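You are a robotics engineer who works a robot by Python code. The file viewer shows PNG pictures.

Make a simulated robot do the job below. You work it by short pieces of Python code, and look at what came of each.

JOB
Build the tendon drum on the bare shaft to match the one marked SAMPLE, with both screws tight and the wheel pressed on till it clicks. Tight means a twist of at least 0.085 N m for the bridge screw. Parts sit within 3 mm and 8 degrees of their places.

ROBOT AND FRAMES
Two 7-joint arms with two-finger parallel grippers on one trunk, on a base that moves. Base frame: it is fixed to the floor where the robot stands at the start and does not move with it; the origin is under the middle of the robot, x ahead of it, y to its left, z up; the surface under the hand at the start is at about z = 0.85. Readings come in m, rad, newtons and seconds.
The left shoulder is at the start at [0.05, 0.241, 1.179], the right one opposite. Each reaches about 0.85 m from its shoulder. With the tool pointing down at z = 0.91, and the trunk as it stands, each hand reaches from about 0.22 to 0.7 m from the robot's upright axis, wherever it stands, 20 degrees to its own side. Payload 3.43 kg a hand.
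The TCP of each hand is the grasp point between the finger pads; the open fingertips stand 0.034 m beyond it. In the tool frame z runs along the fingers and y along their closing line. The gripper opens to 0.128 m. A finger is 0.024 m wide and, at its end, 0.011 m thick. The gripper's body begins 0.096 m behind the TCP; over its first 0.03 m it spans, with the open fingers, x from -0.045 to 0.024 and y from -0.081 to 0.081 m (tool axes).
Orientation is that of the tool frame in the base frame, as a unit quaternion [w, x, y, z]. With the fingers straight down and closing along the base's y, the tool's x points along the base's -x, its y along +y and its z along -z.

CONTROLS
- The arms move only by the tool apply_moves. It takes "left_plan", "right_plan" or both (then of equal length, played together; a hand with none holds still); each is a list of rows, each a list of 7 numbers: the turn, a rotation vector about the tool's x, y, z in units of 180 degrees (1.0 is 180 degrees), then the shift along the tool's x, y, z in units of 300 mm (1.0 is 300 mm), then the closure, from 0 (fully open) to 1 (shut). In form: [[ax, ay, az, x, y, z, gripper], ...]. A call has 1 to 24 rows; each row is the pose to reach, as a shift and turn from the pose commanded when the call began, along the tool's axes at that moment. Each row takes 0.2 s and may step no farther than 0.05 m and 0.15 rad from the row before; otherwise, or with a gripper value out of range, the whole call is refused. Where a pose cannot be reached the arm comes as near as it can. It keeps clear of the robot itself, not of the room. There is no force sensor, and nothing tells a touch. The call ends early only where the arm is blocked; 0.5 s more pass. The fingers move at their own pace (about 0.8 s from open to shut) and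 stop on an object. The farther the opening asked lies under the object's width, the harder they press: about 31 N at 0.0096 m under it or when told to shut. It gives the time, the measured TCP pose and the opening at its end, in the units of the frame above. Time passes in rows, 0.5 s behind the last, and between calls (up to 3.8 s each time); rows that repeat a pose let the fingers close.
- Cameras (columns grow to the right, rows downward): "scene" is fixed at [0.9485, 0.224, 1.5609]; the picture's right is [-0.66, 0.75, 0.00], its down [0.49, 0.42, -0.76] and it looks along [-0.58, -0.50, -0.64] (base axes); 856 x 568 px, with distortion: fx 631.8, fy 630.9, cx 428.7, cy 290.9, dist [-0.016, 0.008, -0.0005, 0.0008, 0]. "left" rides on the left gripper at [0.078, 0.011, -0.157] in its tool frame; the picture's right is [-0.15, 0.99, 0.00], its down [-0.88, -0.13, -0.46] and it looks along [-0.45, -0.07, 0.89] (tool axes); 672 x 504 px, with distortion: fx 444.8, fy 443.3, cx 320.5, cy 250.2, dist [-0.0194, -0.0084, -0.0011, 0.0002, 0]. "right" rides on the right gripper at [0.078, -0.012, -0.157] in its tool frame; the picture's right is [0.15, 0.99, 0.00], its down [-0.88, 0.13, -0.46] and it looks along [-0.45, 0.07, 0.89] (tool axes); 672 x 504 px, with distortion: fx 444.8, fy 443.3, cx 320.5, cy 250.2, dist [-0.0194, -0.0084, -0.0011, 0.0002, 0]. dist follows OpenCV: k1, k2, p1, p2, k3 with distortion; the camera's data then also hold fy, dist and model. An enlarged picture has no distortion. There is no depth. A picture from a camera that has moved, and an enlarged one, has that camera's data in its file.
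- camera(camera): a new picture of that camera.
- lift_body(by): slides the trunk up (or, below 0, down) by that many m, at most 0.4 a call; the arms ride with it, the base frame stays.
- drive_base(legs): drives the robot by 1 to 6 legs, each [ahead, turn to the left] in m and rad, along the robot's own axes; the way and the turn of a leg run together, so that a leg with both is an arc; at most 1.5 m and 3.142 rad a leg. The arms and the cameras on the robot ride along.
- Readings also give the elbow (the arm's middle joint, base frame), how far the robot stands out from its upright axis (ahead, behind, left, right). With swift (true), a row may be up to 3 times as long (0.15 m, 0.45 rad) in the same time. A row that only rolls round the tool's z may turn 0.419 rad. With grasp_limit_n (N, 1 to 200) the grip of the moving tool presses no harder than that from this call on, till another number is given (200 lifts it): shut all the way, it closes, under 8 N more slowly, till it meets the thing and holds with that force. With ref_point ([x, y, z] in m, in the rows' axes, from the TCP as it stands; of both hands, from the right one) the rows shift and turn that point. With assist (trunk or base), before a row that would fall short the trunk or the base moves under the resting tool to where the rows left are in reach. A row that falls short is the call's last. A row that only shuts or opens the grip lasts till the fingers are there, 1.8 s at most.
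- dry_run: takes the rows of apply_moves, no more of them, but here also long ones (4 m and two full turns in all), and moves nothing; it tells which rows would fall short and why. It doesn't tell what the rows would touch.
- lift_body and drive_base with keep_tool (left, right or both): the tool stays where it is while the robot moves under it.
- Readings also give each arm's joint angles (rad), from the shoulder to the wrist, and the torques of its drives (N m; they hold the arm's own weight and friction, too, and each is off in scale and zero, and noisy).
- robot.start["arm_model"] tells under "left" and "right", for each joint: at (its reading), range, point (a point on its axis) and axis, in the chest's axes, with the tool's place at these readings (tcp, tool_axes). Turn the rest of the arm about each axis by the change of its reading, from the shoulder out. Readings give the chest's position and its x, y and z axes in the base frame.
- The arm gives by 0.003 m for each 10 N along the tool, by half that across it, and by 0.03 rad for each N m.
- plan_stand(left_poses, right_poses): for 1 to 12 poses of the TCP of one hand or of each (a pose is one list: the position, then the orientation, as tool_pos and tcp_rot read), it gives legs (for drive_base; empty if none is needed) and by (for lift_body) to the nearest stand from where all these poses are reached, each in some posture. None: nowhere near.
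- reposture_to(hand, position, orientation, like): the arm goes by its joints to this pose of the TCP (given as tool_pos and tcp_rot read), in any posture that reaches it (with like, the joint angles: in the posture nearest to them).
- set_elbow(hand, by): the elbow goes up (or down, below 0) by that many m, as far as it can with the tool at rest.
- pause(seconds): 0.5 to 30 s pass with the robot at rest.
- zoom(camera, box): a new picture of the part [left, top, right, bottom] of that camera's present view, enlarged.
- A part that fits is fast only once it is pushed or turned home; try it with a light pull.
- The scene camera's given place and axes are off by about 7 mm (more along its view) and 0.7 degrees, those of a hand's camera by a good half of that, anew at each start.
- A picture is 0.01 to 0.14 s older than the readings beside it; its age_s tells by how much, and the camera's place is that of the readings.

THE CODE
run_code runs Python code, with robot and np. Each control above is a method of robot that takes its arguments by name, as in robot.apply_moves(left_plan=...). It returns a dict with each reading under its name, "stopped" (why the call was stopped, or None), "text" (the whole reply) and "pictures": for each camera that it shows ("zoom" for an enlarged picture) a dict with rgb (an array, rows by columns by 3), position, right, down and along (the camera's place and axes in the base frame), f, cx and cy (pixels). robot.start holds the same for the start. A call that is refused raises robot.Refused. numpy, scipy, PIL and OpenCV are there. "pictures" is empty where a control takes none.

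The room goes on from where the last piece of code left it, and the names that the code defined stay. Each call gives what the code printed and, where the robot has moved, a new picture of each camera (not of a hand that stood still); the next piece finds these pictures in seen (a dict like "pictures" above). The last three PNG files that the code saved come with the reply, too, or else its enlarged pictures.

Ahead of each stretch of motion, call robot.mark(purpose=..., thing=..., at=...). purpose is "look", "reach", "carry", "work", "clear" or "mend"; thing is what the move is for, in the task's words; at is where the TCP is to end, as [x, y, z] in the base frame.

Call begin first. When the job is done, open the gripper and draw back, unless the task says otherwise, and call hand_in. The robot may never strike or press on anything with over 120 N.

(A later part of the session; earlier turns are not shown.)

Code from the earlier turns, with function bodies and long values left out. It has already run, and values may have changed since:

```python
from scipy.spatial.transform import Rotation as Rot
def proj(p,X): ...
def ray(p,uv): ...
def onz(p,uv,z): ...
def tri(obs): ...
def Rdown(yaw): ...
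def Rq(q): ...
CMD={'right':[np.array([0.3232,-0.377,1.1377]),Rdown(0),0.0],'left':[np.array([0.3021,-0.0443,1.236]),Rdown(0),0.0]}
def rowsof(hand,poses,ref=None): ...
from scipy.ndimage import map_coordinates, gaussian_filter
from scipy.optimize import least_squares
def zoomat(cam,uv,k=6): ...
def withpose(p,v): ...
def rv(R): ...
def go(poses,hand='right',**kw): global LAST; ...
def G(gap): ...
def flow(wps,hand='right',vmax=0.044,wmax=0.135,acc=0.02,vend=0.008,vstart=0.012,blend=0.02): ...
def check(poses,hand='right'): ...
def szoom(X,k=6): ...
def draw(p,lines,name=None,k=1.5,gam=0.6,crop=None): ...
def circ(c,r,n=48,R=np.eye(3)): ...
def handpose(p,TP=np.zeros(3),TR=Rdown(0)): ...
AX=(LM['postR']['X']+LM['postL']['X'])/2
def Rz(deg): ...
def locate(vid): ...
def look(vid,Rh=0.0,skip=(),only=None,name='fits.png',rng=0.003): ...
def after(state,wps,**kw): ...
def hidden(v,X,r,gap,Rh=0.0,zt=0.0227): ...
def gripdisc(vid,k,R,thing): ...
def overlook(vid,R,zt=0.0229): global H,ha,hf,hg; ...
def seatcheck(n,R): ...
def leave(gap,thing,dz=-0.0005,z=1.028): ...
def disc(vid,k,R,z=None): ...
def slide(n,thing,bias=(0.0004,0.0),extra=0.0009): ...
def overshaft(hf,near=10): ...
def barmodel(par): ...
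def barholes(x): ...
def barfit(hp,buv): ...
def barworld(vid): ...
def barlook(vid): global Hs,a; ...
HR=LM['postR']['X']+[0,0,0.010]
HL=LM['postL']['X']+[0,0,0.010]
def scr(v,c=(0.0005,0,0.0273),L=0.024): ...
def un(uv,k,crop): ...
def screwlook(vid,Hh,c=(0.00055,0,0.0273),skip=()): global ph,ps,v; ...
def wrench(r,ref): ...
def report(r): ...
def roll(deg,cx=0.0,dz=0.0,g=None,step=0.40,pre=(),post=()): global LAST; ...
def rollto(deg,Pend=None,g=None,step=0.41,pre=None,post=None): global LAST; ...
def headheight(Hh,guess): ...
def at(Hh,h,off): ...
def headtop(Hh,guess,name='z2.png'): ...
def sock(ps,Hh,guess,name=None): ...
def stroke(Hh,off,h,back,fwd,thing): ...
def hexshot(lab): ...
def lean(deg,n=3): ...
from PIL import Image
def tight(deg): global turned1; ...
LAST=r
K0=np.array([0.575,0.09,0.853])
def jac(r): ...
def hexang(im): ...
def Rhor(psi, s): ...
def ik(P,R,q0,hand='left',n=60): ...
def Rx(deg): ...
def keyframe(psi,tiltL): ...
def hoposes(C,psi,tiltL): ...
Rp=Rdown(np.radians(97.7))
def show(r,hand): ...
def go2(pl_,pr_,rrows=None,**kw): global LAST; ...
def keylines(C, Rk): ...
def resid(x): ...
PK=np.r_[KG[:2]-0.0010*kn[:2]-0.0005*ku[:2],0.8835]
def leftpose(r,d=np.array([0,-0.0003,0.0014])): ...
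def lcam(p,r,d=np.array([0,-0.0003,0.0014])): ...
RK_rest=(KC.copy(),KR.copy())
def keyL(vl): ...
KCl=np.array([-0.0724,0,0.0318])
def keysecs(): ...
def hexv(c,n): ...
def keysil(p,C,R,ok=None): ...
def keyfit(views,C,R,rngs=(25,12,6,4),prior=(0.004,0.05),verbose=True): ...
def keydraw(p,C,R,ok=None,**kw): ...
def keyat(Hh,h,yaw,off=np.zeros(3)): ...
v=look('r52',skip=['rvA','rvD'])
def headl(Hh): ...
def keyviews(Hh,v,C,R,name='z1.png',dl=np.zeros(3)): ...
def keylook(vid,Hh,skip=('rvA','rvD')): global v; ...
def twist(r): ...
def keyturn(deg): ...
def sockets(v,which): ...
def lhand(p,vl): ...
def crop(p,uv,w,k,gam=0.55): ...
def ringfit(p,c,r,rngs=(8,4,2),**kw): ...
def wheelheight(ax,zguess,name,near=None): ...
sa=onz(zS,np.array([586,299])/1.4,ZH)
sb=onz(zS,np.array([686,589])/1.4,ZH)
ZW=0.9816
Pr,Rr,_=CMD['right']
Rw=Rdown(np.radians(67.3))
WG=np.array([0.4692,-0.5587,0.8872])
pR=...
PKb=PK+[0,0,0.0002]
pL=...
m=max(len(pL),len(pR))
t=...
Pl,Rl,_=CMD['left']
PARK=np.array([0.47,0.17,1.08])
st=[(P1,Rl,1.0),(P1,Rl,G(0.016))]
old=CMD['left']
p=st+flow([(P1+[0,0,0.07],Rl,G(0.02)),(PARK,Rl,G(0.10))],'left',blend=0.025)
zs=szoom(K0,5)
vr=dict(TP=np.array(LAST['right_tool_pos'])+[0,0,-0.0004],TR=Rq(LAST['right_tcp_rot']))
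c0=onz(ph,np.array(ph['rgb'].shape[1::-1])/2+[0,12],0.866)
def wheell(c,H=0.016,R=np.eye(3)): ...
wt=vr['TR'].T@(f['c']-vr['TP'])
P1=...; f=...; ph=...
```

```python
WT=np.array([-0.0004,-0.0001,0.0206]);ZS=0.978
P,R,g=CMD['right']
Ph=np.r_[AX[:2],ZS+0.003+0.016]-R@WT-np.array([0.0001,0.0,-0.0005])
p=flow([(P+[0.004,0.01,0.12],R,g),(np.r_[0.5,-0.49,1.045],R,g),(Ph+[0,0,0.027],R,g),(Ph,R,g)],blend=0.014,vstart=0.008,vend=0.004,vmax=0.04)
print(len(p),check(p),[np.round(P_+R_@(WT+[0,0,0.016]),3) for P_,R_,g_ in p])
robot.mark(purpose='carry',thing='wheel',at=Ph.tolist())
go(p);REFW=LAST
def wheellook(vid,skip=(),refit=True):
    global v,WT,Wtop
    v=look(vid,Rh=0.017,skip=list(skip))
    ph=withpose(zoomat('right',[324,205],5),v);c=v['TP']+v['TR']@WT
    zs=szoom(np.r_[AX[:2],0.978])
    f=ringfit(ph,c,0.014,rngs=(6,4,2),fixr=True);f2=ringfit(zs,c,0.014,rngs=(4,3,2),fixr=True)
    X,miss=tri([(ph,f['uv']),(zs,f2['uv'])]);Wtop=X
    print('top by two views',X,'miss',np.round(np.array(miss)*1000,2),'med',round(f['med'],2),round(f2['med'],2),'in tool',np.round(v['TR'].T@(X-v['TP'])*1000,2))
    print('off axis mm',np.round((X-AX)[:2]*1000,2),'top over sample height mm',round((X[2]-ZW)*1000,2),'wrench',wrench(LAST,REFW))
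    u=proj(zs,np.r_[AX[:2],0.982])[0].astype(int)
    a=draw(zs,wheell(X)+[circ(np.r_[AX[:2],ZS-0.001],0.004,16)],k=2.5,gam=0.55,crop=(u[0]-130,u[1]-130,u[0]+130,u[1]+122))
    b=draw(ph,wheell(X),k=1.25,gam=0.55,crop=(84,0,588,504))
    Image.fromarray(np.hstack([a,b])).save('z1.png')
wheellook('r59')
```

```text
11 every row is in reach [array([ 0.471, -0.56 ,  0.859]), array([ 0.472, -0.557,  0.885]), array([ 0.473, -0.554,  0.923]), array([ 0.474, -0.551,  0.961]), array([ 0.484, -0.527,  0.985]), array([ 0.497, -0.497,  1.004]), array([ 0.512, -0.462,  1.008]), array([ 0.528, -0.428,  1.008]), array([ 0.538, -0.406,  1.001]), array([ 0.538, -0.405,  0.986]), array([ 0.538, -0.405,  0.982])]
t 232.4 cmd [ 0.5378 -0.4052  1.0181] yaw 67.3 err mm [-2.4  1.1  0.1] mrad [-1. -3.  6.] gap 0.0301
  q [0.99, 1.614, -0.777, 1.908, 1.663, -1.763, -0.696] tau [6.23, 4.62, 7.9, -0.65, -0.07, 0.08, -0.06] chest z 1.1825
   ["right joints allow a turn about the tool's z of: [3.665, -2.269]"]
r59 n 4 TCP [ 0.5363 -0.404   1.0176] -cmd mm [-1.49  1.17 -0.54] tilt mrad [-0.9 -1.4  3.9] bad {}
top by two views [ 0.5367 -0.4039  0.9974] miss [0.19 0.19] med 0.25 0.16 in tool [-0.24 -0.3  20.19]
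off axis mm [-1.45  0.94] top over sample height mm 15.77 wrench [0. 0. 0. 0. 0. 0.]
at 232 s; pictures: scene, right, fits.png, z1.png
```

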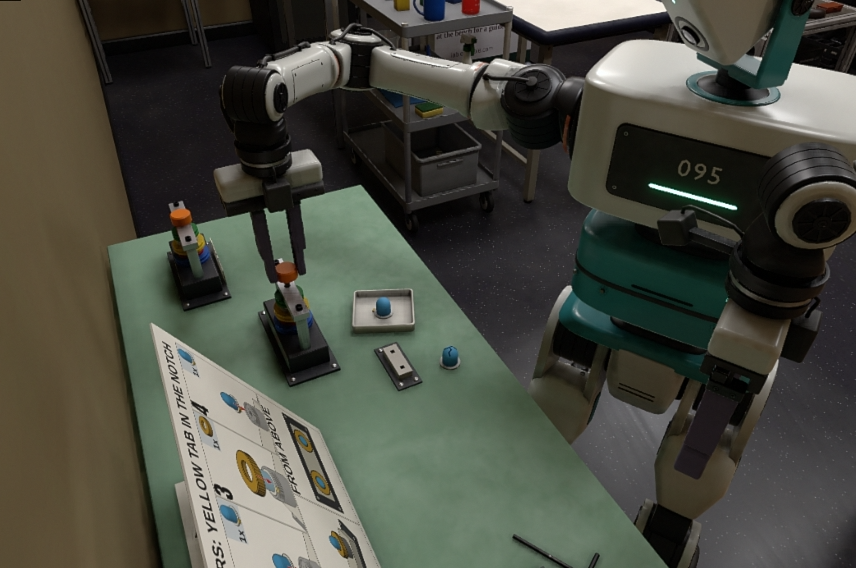

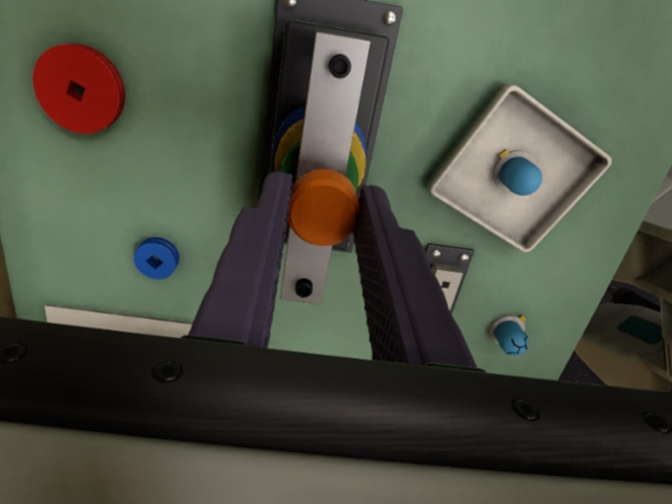

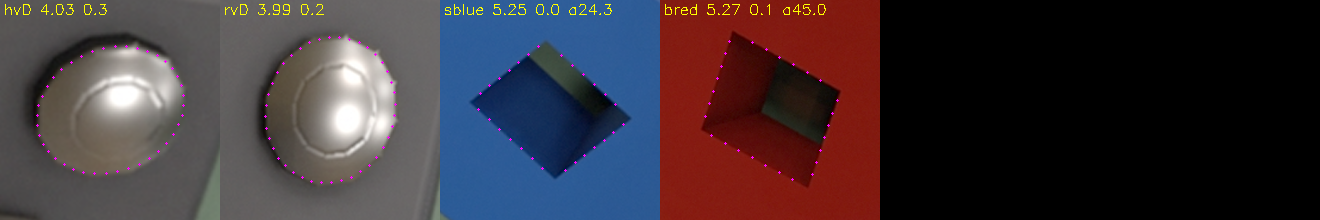

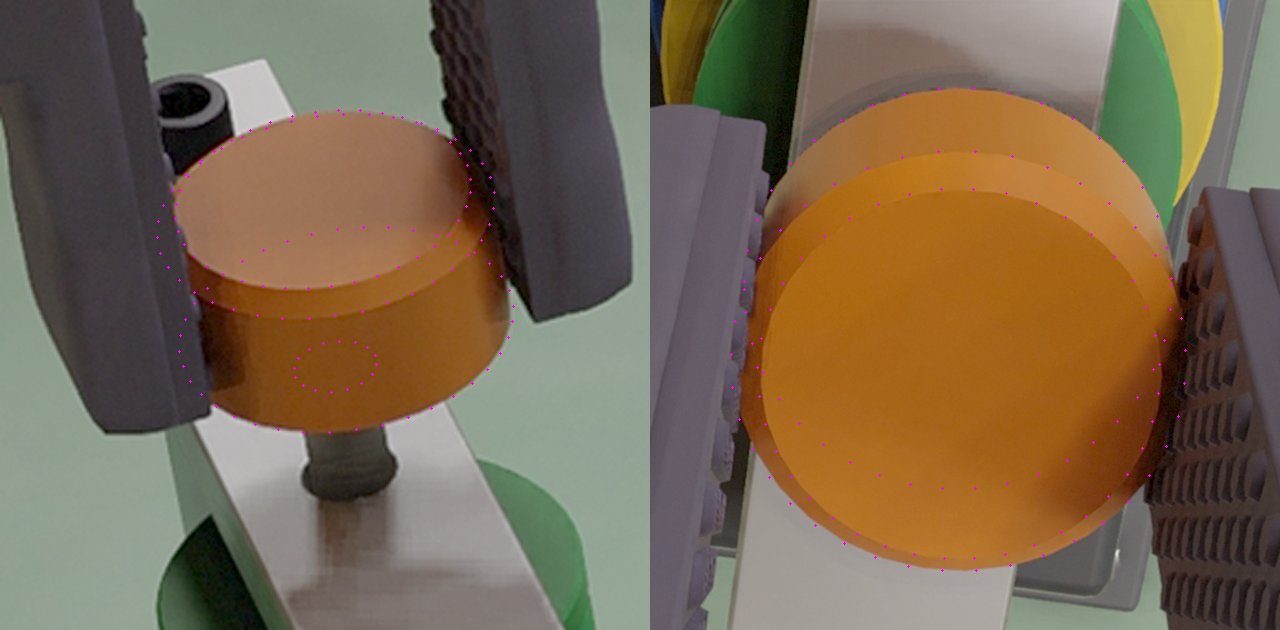

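```python
WT=np.array([-0.00024,-0.0003,0.0202])
P,R,g=CMD['right'];P1=P+[0.0012,-0.0008,0]
robot.mark(purpose='work',thing='wheel onto the shaft',at=(P1+[0,0,-0.016]).tolist())
go([(P1+[0,0,dz],R,g) for dz in(-0.001,-0.0028,-0.0048,-0.0068,-0.0085)])
wheellook('r60')
```

```text
t 233.8 cmd [ 0.539  -0.406   1.0096] yaw 67.3 err mm [-0.3 -1.5 -0.6] mrad [ 3. -1.  6.] gap 0.0301
  q [0.974, 1.616, -0.791, 1.901, 1.658, -1.735, -0.707] tau [6.01, 5.17, 7.91, -1.13, -0.45, 0.08, -0.02] chest z 1.1825
   ["right joints allow a turn about the tool's z of: [3.665, -2.269]"]
r60 n 4 TCP [ 0.5381 -0.4056  1.0094] -cmd mm [-0.88  0.31 -0.16] tilt mrad [2.7 0.6 4.5] bad {}
top by two views [ 0.5384 -0.4054  0.9892] miss [0.1 0.1] med 0.44 0.12 in tool [-0.32 -0.2  20.29]
off axis mm [ 0.27 -0.54] top over sample height mm 7.56 wrench [ 0.7  -1.5  -0.55  0.01 -0.   -0.04]
at 234 s; pictures: scene, right, fits.png, z1.png
```

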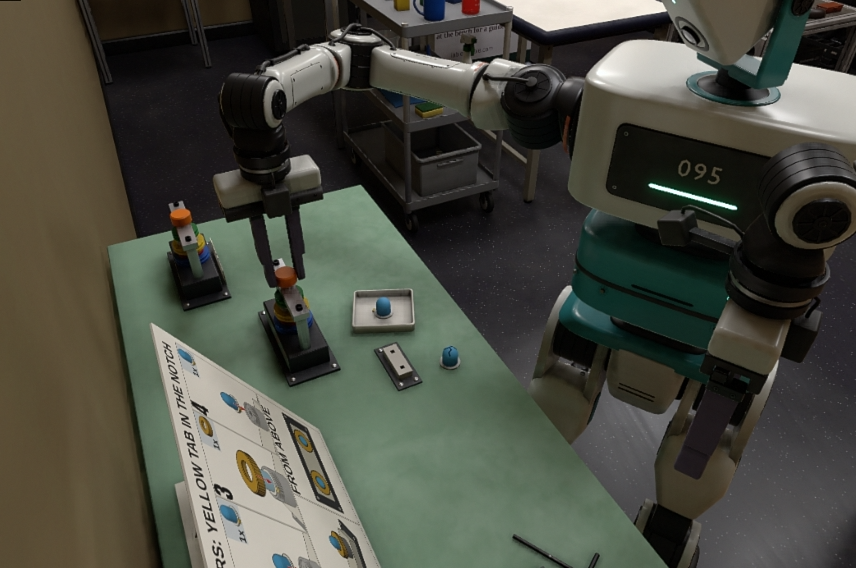

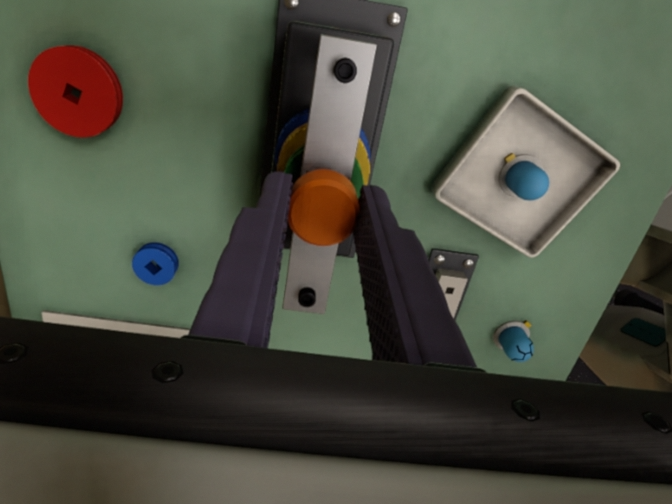

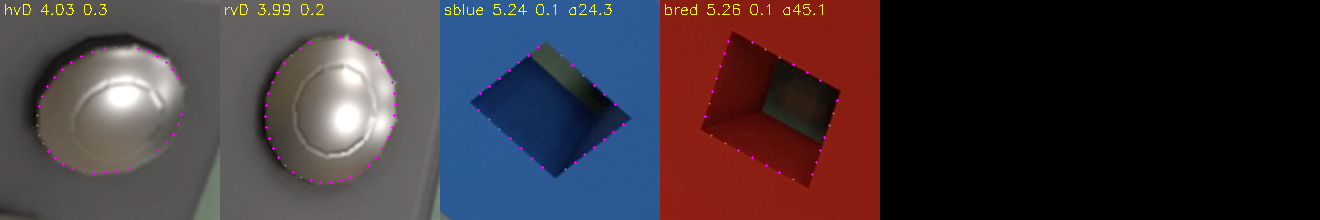

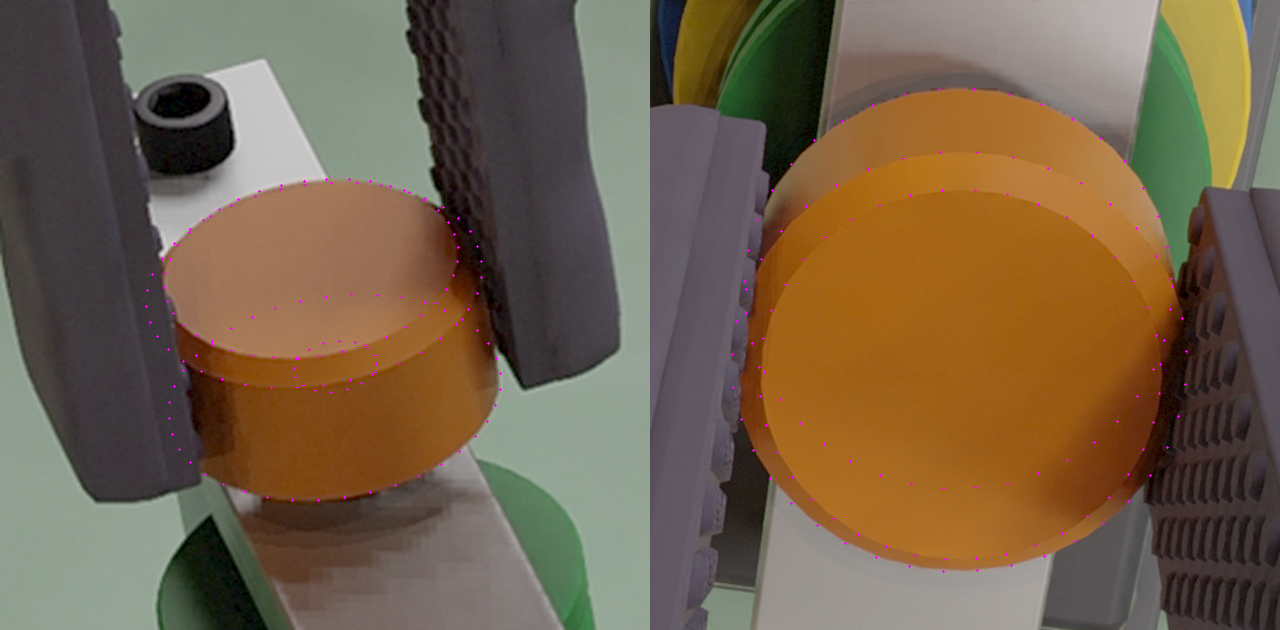

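```python
P,R,g=CMD['right'];P1=P+[-0.0003,0.0005,0]
robot.mark(purpose='work',thing='wheel (press till it clicks)',at=(P1+[0,0,-0.0076]).tolist())
go([(P1+[0,0,dz],R,g) for dz in(-0.003,-0.006,-0.009,-0.012,-0.0145,-0.0165)])
WT0=WT.copy();wheellook('r61')
```

```text
t 235.2 cmd [ 0.5387 -0.4055  0.9931] yaw 67.3 err mm [ 0.  -0.7  8.5] mrad [ 2. -6.  2.] gap 0.0301
  q [0.956, 1.625, -0.805, 1.908, 1.649, -1.7, -0.707] tau [-0.11, 2.71, 0.55, 0.08, -0.18, 0.27, -0.02] chest z 1.1831
   ["right joints allow a turn about the tool's z of: [3.665, -2.269]"]
r61 n 4 TCP [ 0.5376 -0.4052  1.0022] -cmd mm [-1.1   0.27  9.11] tilt mrad [-0.2 -4.9  2.5] bad {}
top by two views [ 0.5381 -0.4051  0.9821] miss [0.15 0.15] med 0.36 0.14 in tool [-0.27 -0.28 20.16]
off axis mm [-0.09 -0.22] top over sample height mm 0.45 wrench [  0.6   -0.3  -22.71   0.02  -0.05  -0.04]
at 235 s; pictures: scene, right, fits.png, z1.png
```

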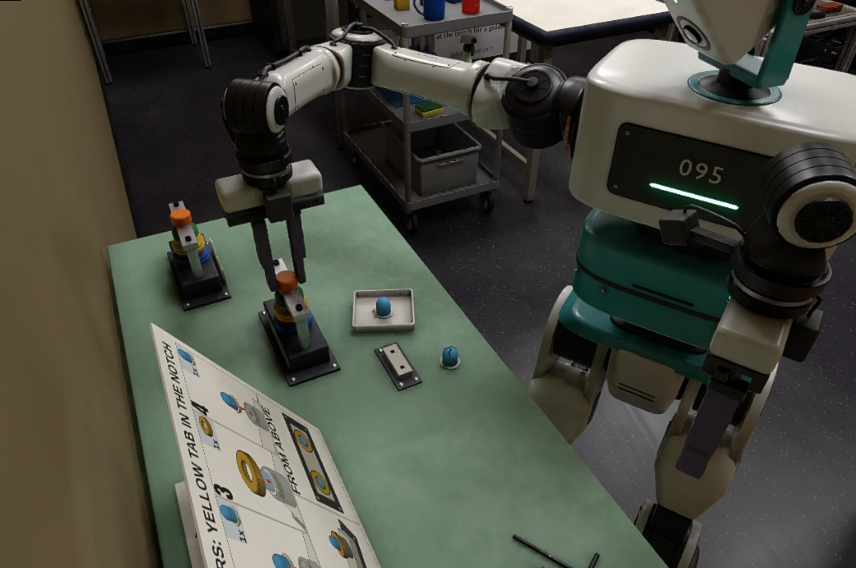

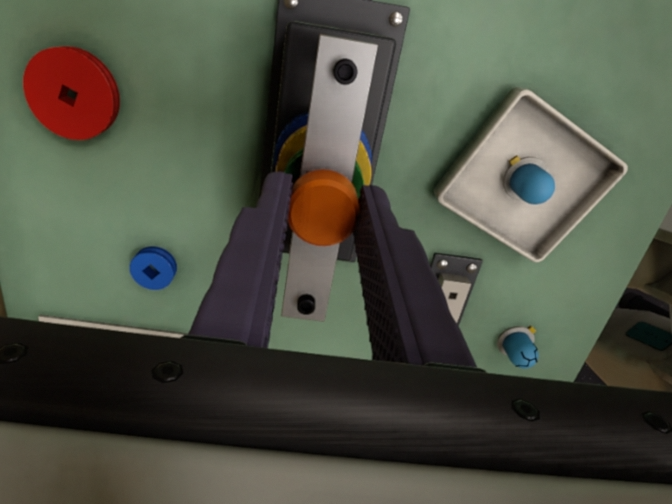

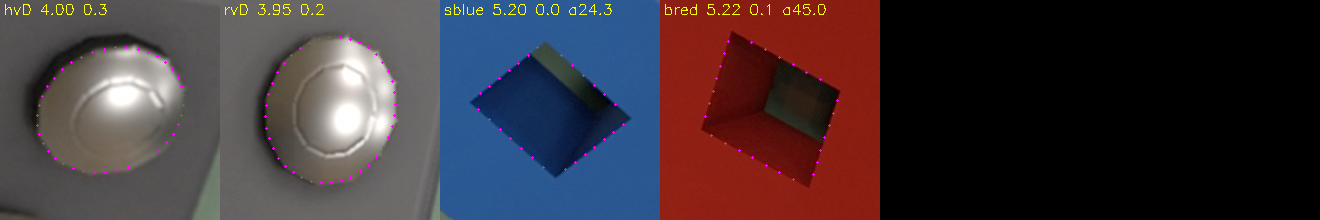

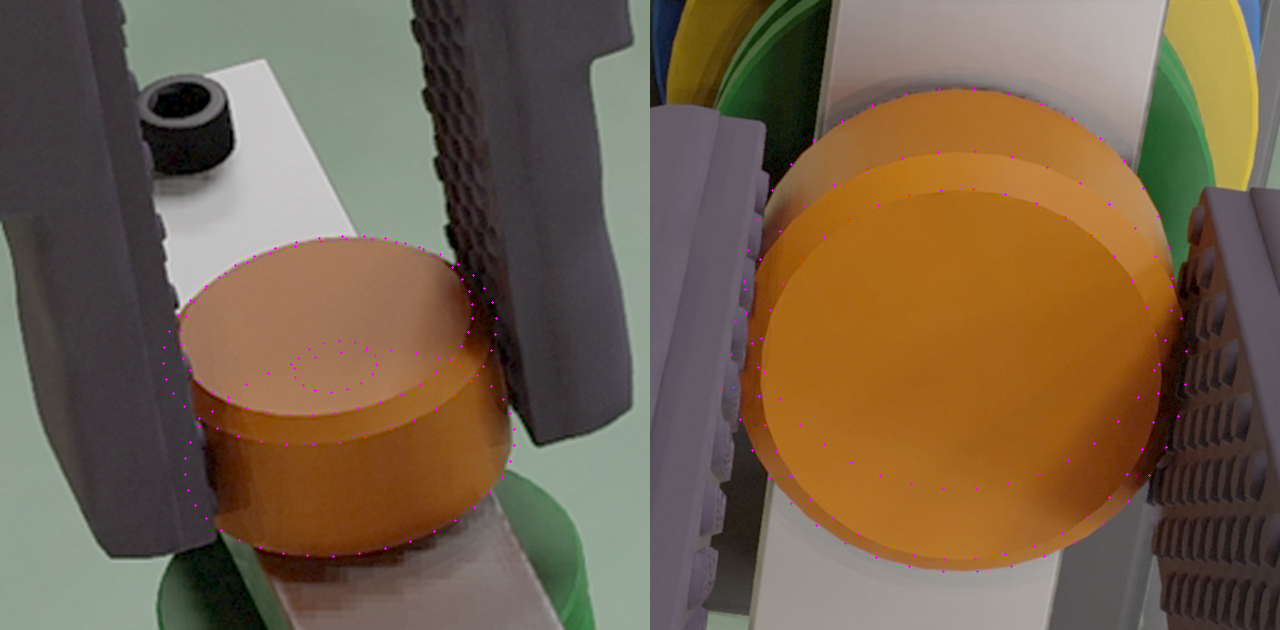

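```python
P,R,g=CMD['right'];zfree=v['TP'][2]+0.0003
robot.mark(purpose='work',thing='wheel (light pull check)',at=[float(P[0]),float(P[1]),float(zfree)])
go([(np.r_[P[:2],z],R,g) for z in(0.997,1.001,zfree+0.001,zfree+0.0024)])
wheellook('r62')
```

```text
t 236.3 cmd [ 0.5387 -0.4055  1.0049] yaw 67.3 err mm [ 0.1 -0.7 -3.4] mrad [-3. -2.  6.] gap 0.0301
  q [0.96, 1.623, -0.799, 1.913, 1.649, -1.71, -0.702] tau [9.06, 4.98, 11.0, -1.0, -0.2, 0.47, 0.01] chest z 1.1826
   ["right joints allow a turn about the tool's z of: [3.665, -2.269]"]
r62 n 4 TCP [ 0.5378 -0.405   1.0023] -cmd mm [-0.84  0.4  -2.59] tilt mrad [-2.4 -1.5  4.3] bad {}
top by two views [ 0.5382 -0.405   0.9822] miss [0.12 0.12] med 0.4 0.14 in tool [-0.28 -0.24 20.14]
off axis mm [ 0.08 -0.11] top over sample height mm 0.58 wrench [ 1.78  0.52  8.58 -0.02  0.01 -0.07]
at 236 s; pictures: scene, fits.png, z1.png
```

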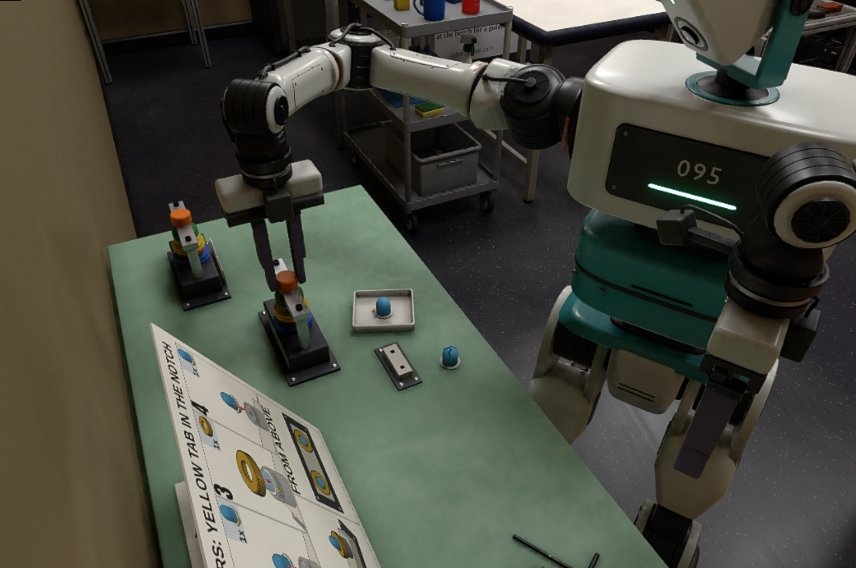

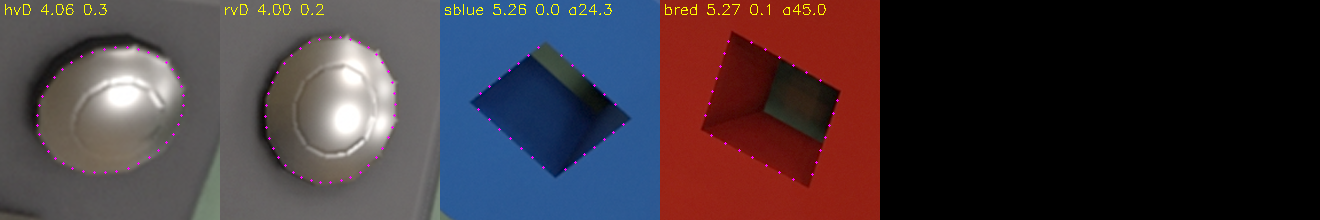

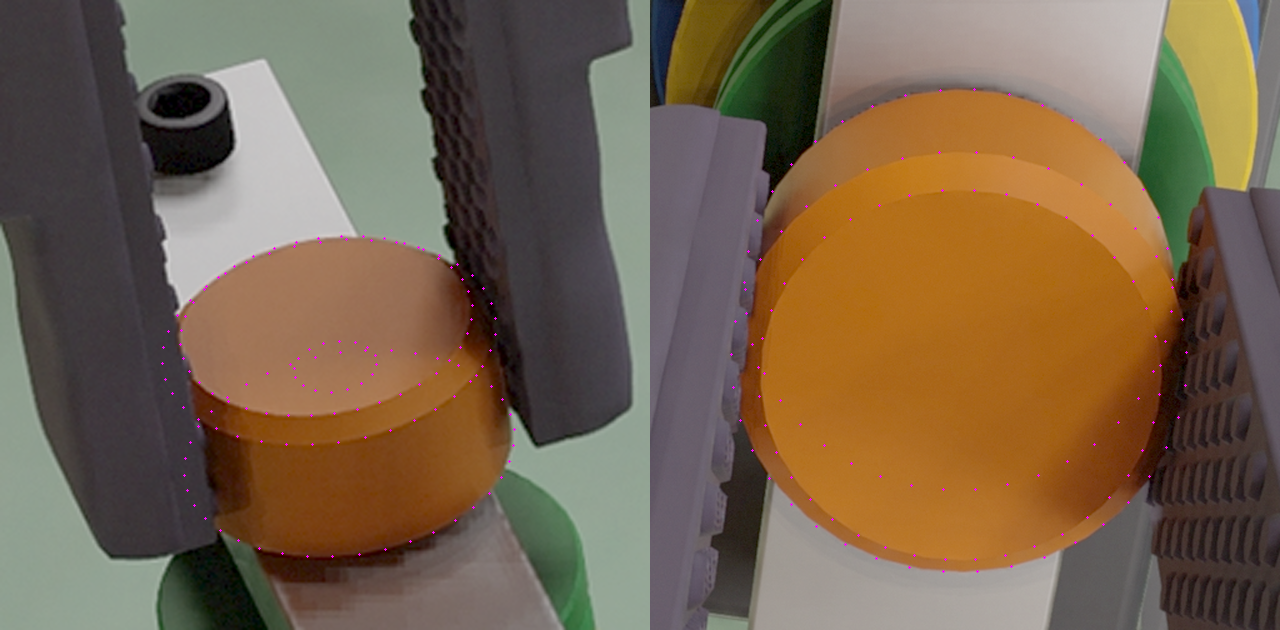

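```python
def headfit(z,c):
    # lower rim of the head on the bright bridge, the arc that faces the camera, and the two sides
    c=np.r_[c[:2],0.9639];e=(z['position']-c)[:2];a0=np.arctan2(e[1],e[0]);x=np.r_[c[:2]*1000,5.0]
    g=gaussian_filter(z['rgb'].mean(2)/255.,0.8)
    for rng in(5,3,2):
        A=a0+np.radians(np.linspace(-88,88,45));pts=lambda x,h=0:np.c_[(x[0]+x[2]*np.cos(A))/1000,(x[1]+x[2]*np.sin(A))/1000,0*A+0.9639]
        uv=proj(z,pts(x));t=np.gradient(uv,axis=0);n=np.c_[t[:,1],-t[:,0]];n/=np.linalg.norm(n,axis=1,keepdims=True)
        n*=np.sign(((uv-proj(z,np.r_[x[:2]/1000,0.9639]))*n).sum(1))[:,None]
        s=np.arange(-rng,rng+.01,.1);Q=uv[:,None]+s[None,:,None]*n[:,None];val=np.log(0.03+map_coordinates(g,[Q[...,1],Q[...,0]],order=1))
        E=uv+s[np.gradient(val,axis=1).argmax(1)][:,None]*n
        x=least_squares(lambda x:((proj(z,pts(x))-E)*n).sum(1),x,loss='cauchy',f_scale=0.5).x
    return np.r_[x[:2]/1000,0.9639],x[2]
d=np.array([np.cos(np.radians(67.3)),np.sin(np.radians(67.3)),0]);ims=[]
for nm,a,b,zg in(('sample',sa,sb,0.9816),('ours',HR,HL,0.9821)):
  for rep in range(2):
    z=szoom(np.r_[(a+b)[:2]/2,0.972],6);(A,ra),(B,rb)=headfit(z,a),headfit(z,b);mid=(A+B)/2
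    f=ringfit(z,np.r_[(a+b)[:2]/2,zg],0.014,rngs=(4,3,2),fixr=True)
    D=ray(z,f['uv'])[0];t=(mid[:2]-z['position'][:2])@D[:2]/(D[:2]@D[:2]);X=z['position']+t*D
    print(nm,'heads r',round(ra,2),round(rb,2),'apart',np.linalg.norm(A-B).round(5),'wheel top z',X[2].round(5),'off axis',np.round((X-mid)[:2]*1000,2))
  u=proj(z,np.r_[mid[:2],0.972])[0].astype(int)
  ims.append(draw(z,[circ(A,ra/1000,24),circ(B,rb/1000,24),circ(f['c'],0.014)],k=2,gam=0.55,crop=(u[0]-150,u[1]-200,u[0]+150,u[1]+270)))
Image.fromarray(np.hstack(ims)).save('a.png')
```

```text
sample heads r 4.53 4.55 apart 0.11584 wheel top z 0.98173 off axis [-0.14  0.06]
sample heads r 4.53 4.55 apart 0.11583 wheel top z 0.98173 off axis [-0.14  0.06]
ours heads r 3.97 4.65 apart 0.11514 wheel top z 0.98219 off axis [ 0.11 -0.07]
ours heads r 4.04 4.67 apart 0.11527 wheel top z 0.98213 off axis [ 0.1  -0.07]
at 236 s; pictures: a.png
```

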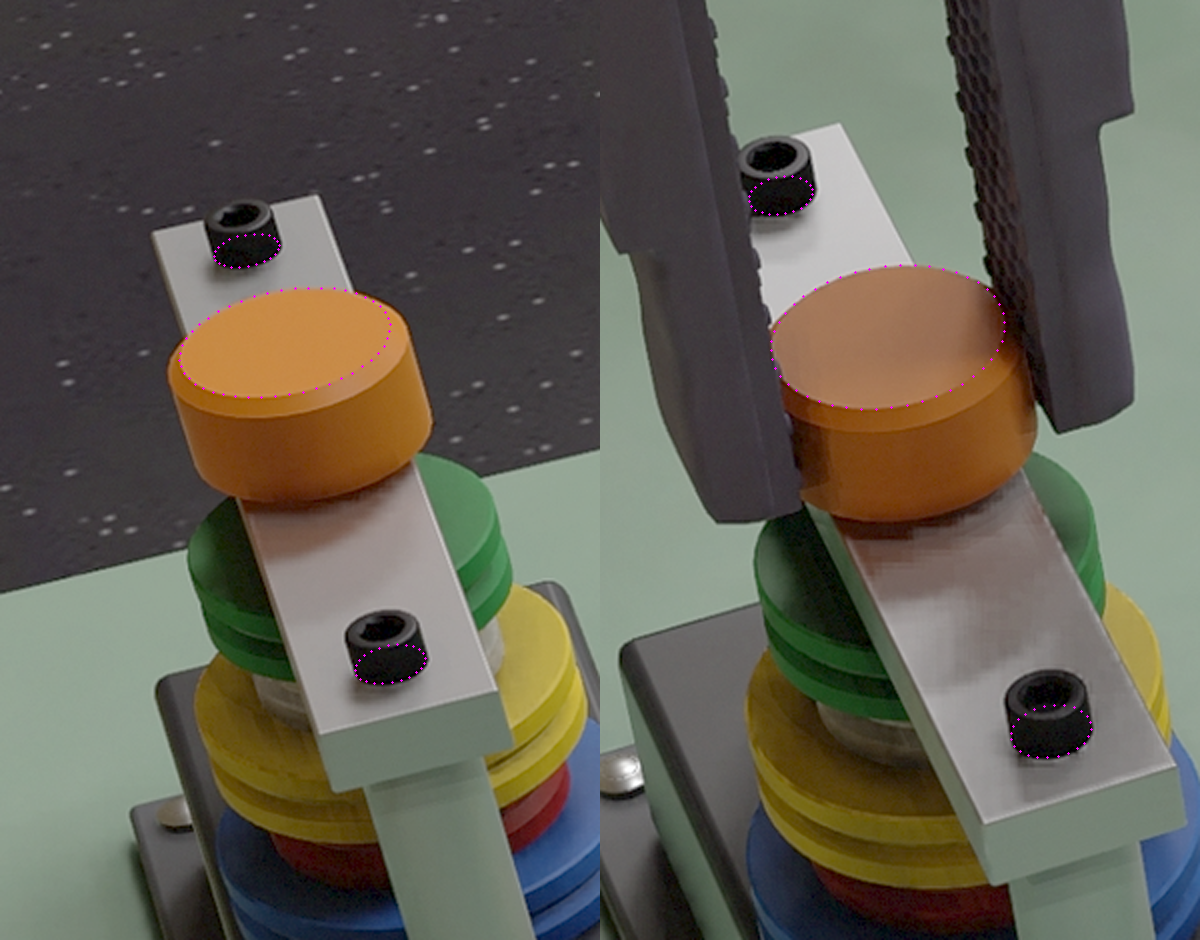

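```python
P,R,g=CMD['right'];P1=np.r_[P[:2],1.0018];END=np.array([0.42,-0.42,1.13])
st=[(P1,R,g),(P1,R,G(0.05))]
p=st+after(st[-1],[(P1+[0,0,0.06],R,G(0.06)),(END,R,G(0.11))],blend=0.02)
print(len(p),check(p))
robot.mark(purpose='clear',thing='wheel',at=END.tolist())
go(p)
ims=[]
for nm,a,b,zg in(('sample',sa,sb,0.9816),('ours',HR,HL,0.982)):
    z=szoom(np.r_[(a+b)[:2]/2,0.972],6);(A,ra),(B,rb)=headfit(z,a),headfit(z,b);mid=(A+B)/2
    f=ringfit(z,np.r_[(a+b)[:2]/2,zg],0.014,rngs=(4,3,2),fixr=True)
    D=ray(z,f['uv'])[0];t=(mid[:2]-z['position'][:2])@D[:2]/(D[:2]@D[:2]);X=z['position']+t*D
    print(nm,'heads r',round(ra,2),round(rb,2),'apart',np.linalg.norm(A-B).round(5),'wheel top z',X[2].round(5),'off axis',np.round((X-mid)[:2]*1000,2))
    z=szoom(np.r_[mid[:2],0.93],4.5);u=proj(z,np.r_[mid[:2],0.935])[0].astype(int)
    ims.append(draw(z,[],k=1.6,gam=0.6,crop=(u[0]-200,0,u[0]+200,560)))
Image.fromarray(np.hstack(ims)).save('a.png')
Image.fromarray(np.vstack([robot.start['pictures']['scene']['rgb'],robot.camera(camera='scene')['pictures']['scene']['rgb']])).save('b.png')
```

```text
10 every row is in reach
t 239.2 cmd [ 0.42 -0.42  1.13] yaw 67.3 err mm [0.2 1.5 0.1] mrad [4. 1. 0.] gap 0.1102
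  q [1.007, 2.044, -0.548, 2.066, 2.051, -1.873, -0.775] tau [1.13, 3.56, 6.9, -2.78, -0.03, -0.11, -0.07] chest z 1.1821
   ["right joints allow a turn about the tool's z of: [4.014, -2.269]"]
sample heads r 4.54 4.54 apart 0.11608 wheel top z 0.98178 off axis [-0.16  0.07]
ours heads r 4.43 4.53 apart 0.11573 wheel top z 0.98211 off axis [-0.08  0.05]
at 239 s; pictures: scene, right, a.png, b.png
```

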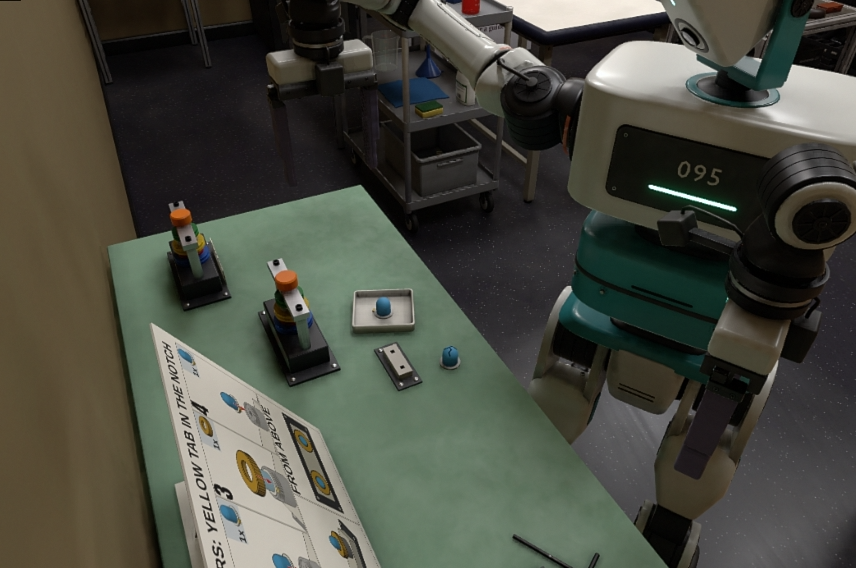

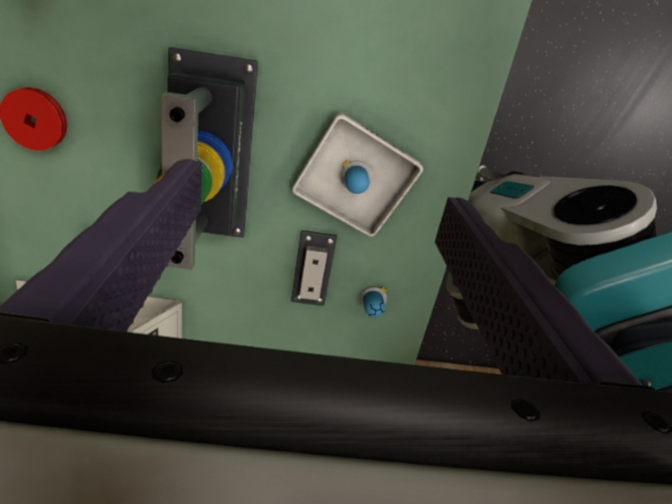

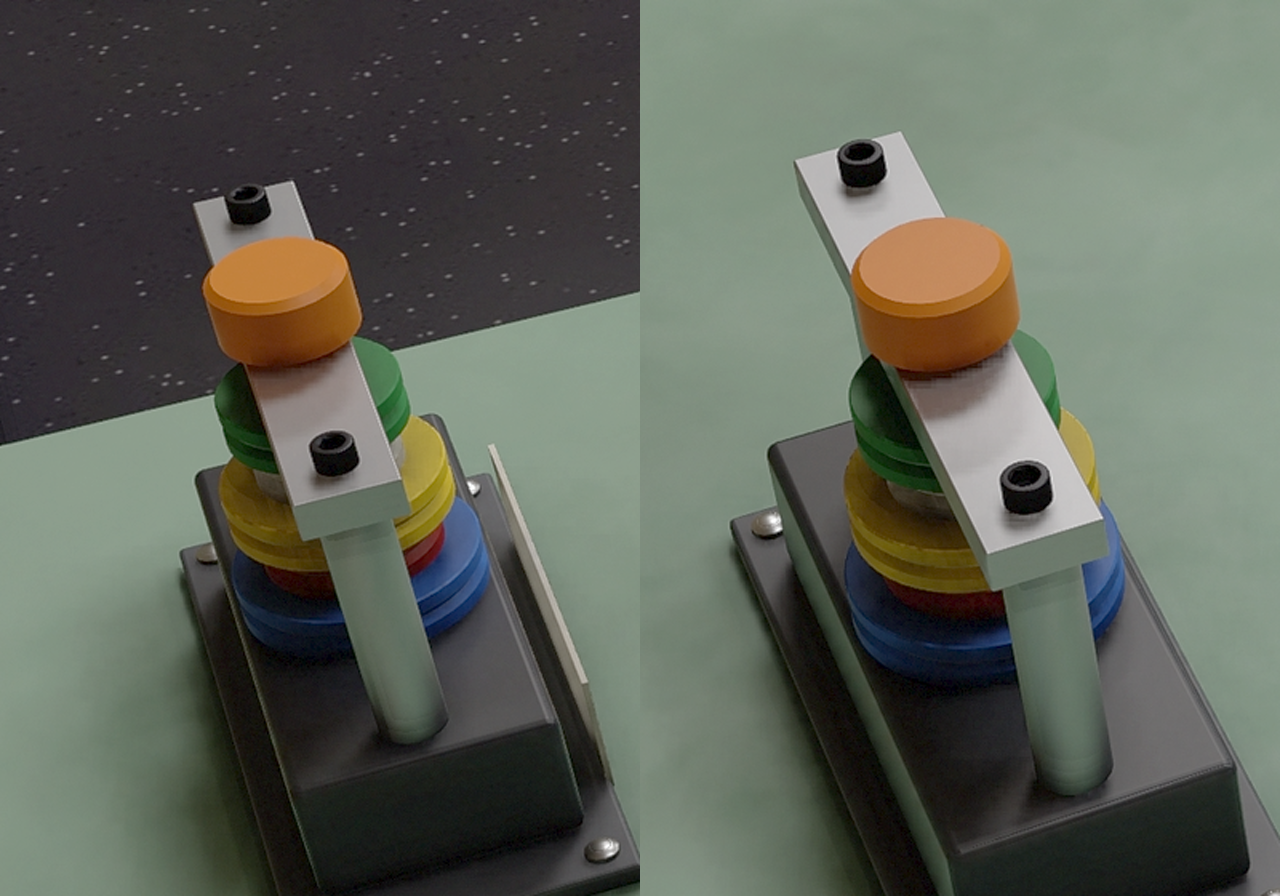

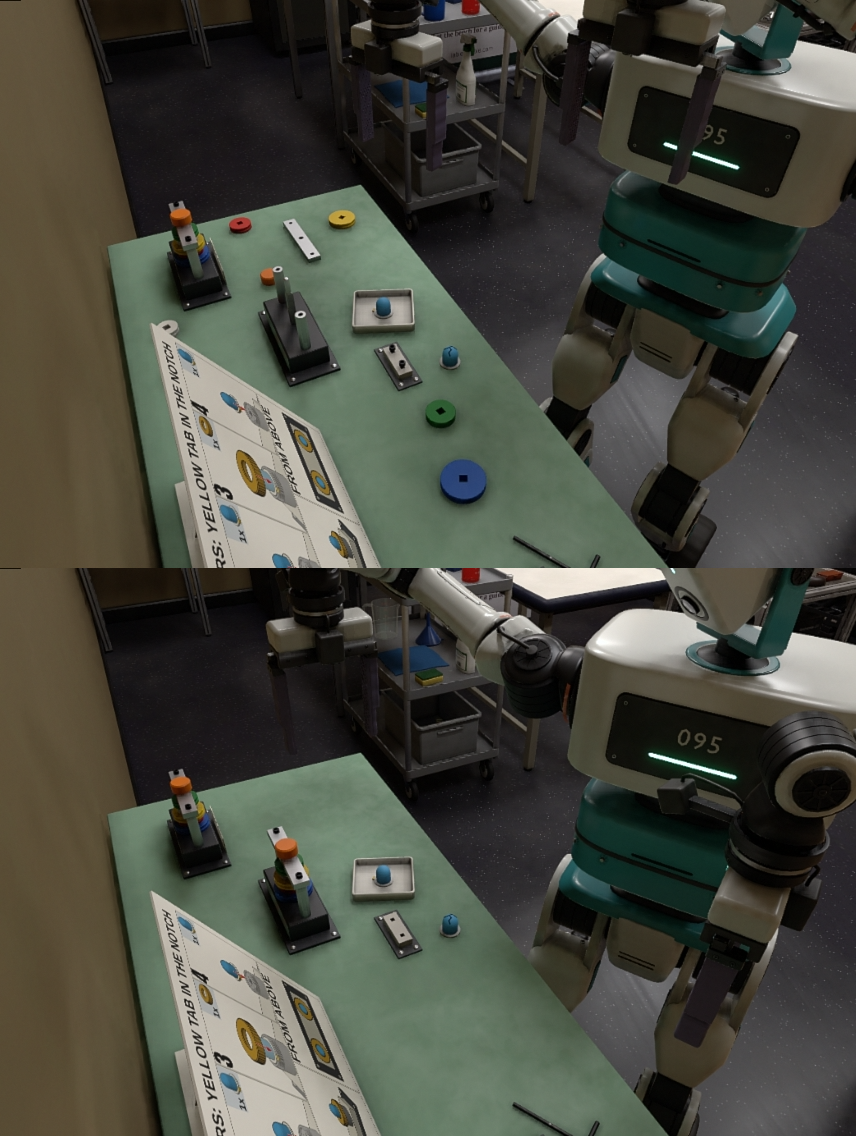

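Request:
hand_in()

```text
Handed in.
```

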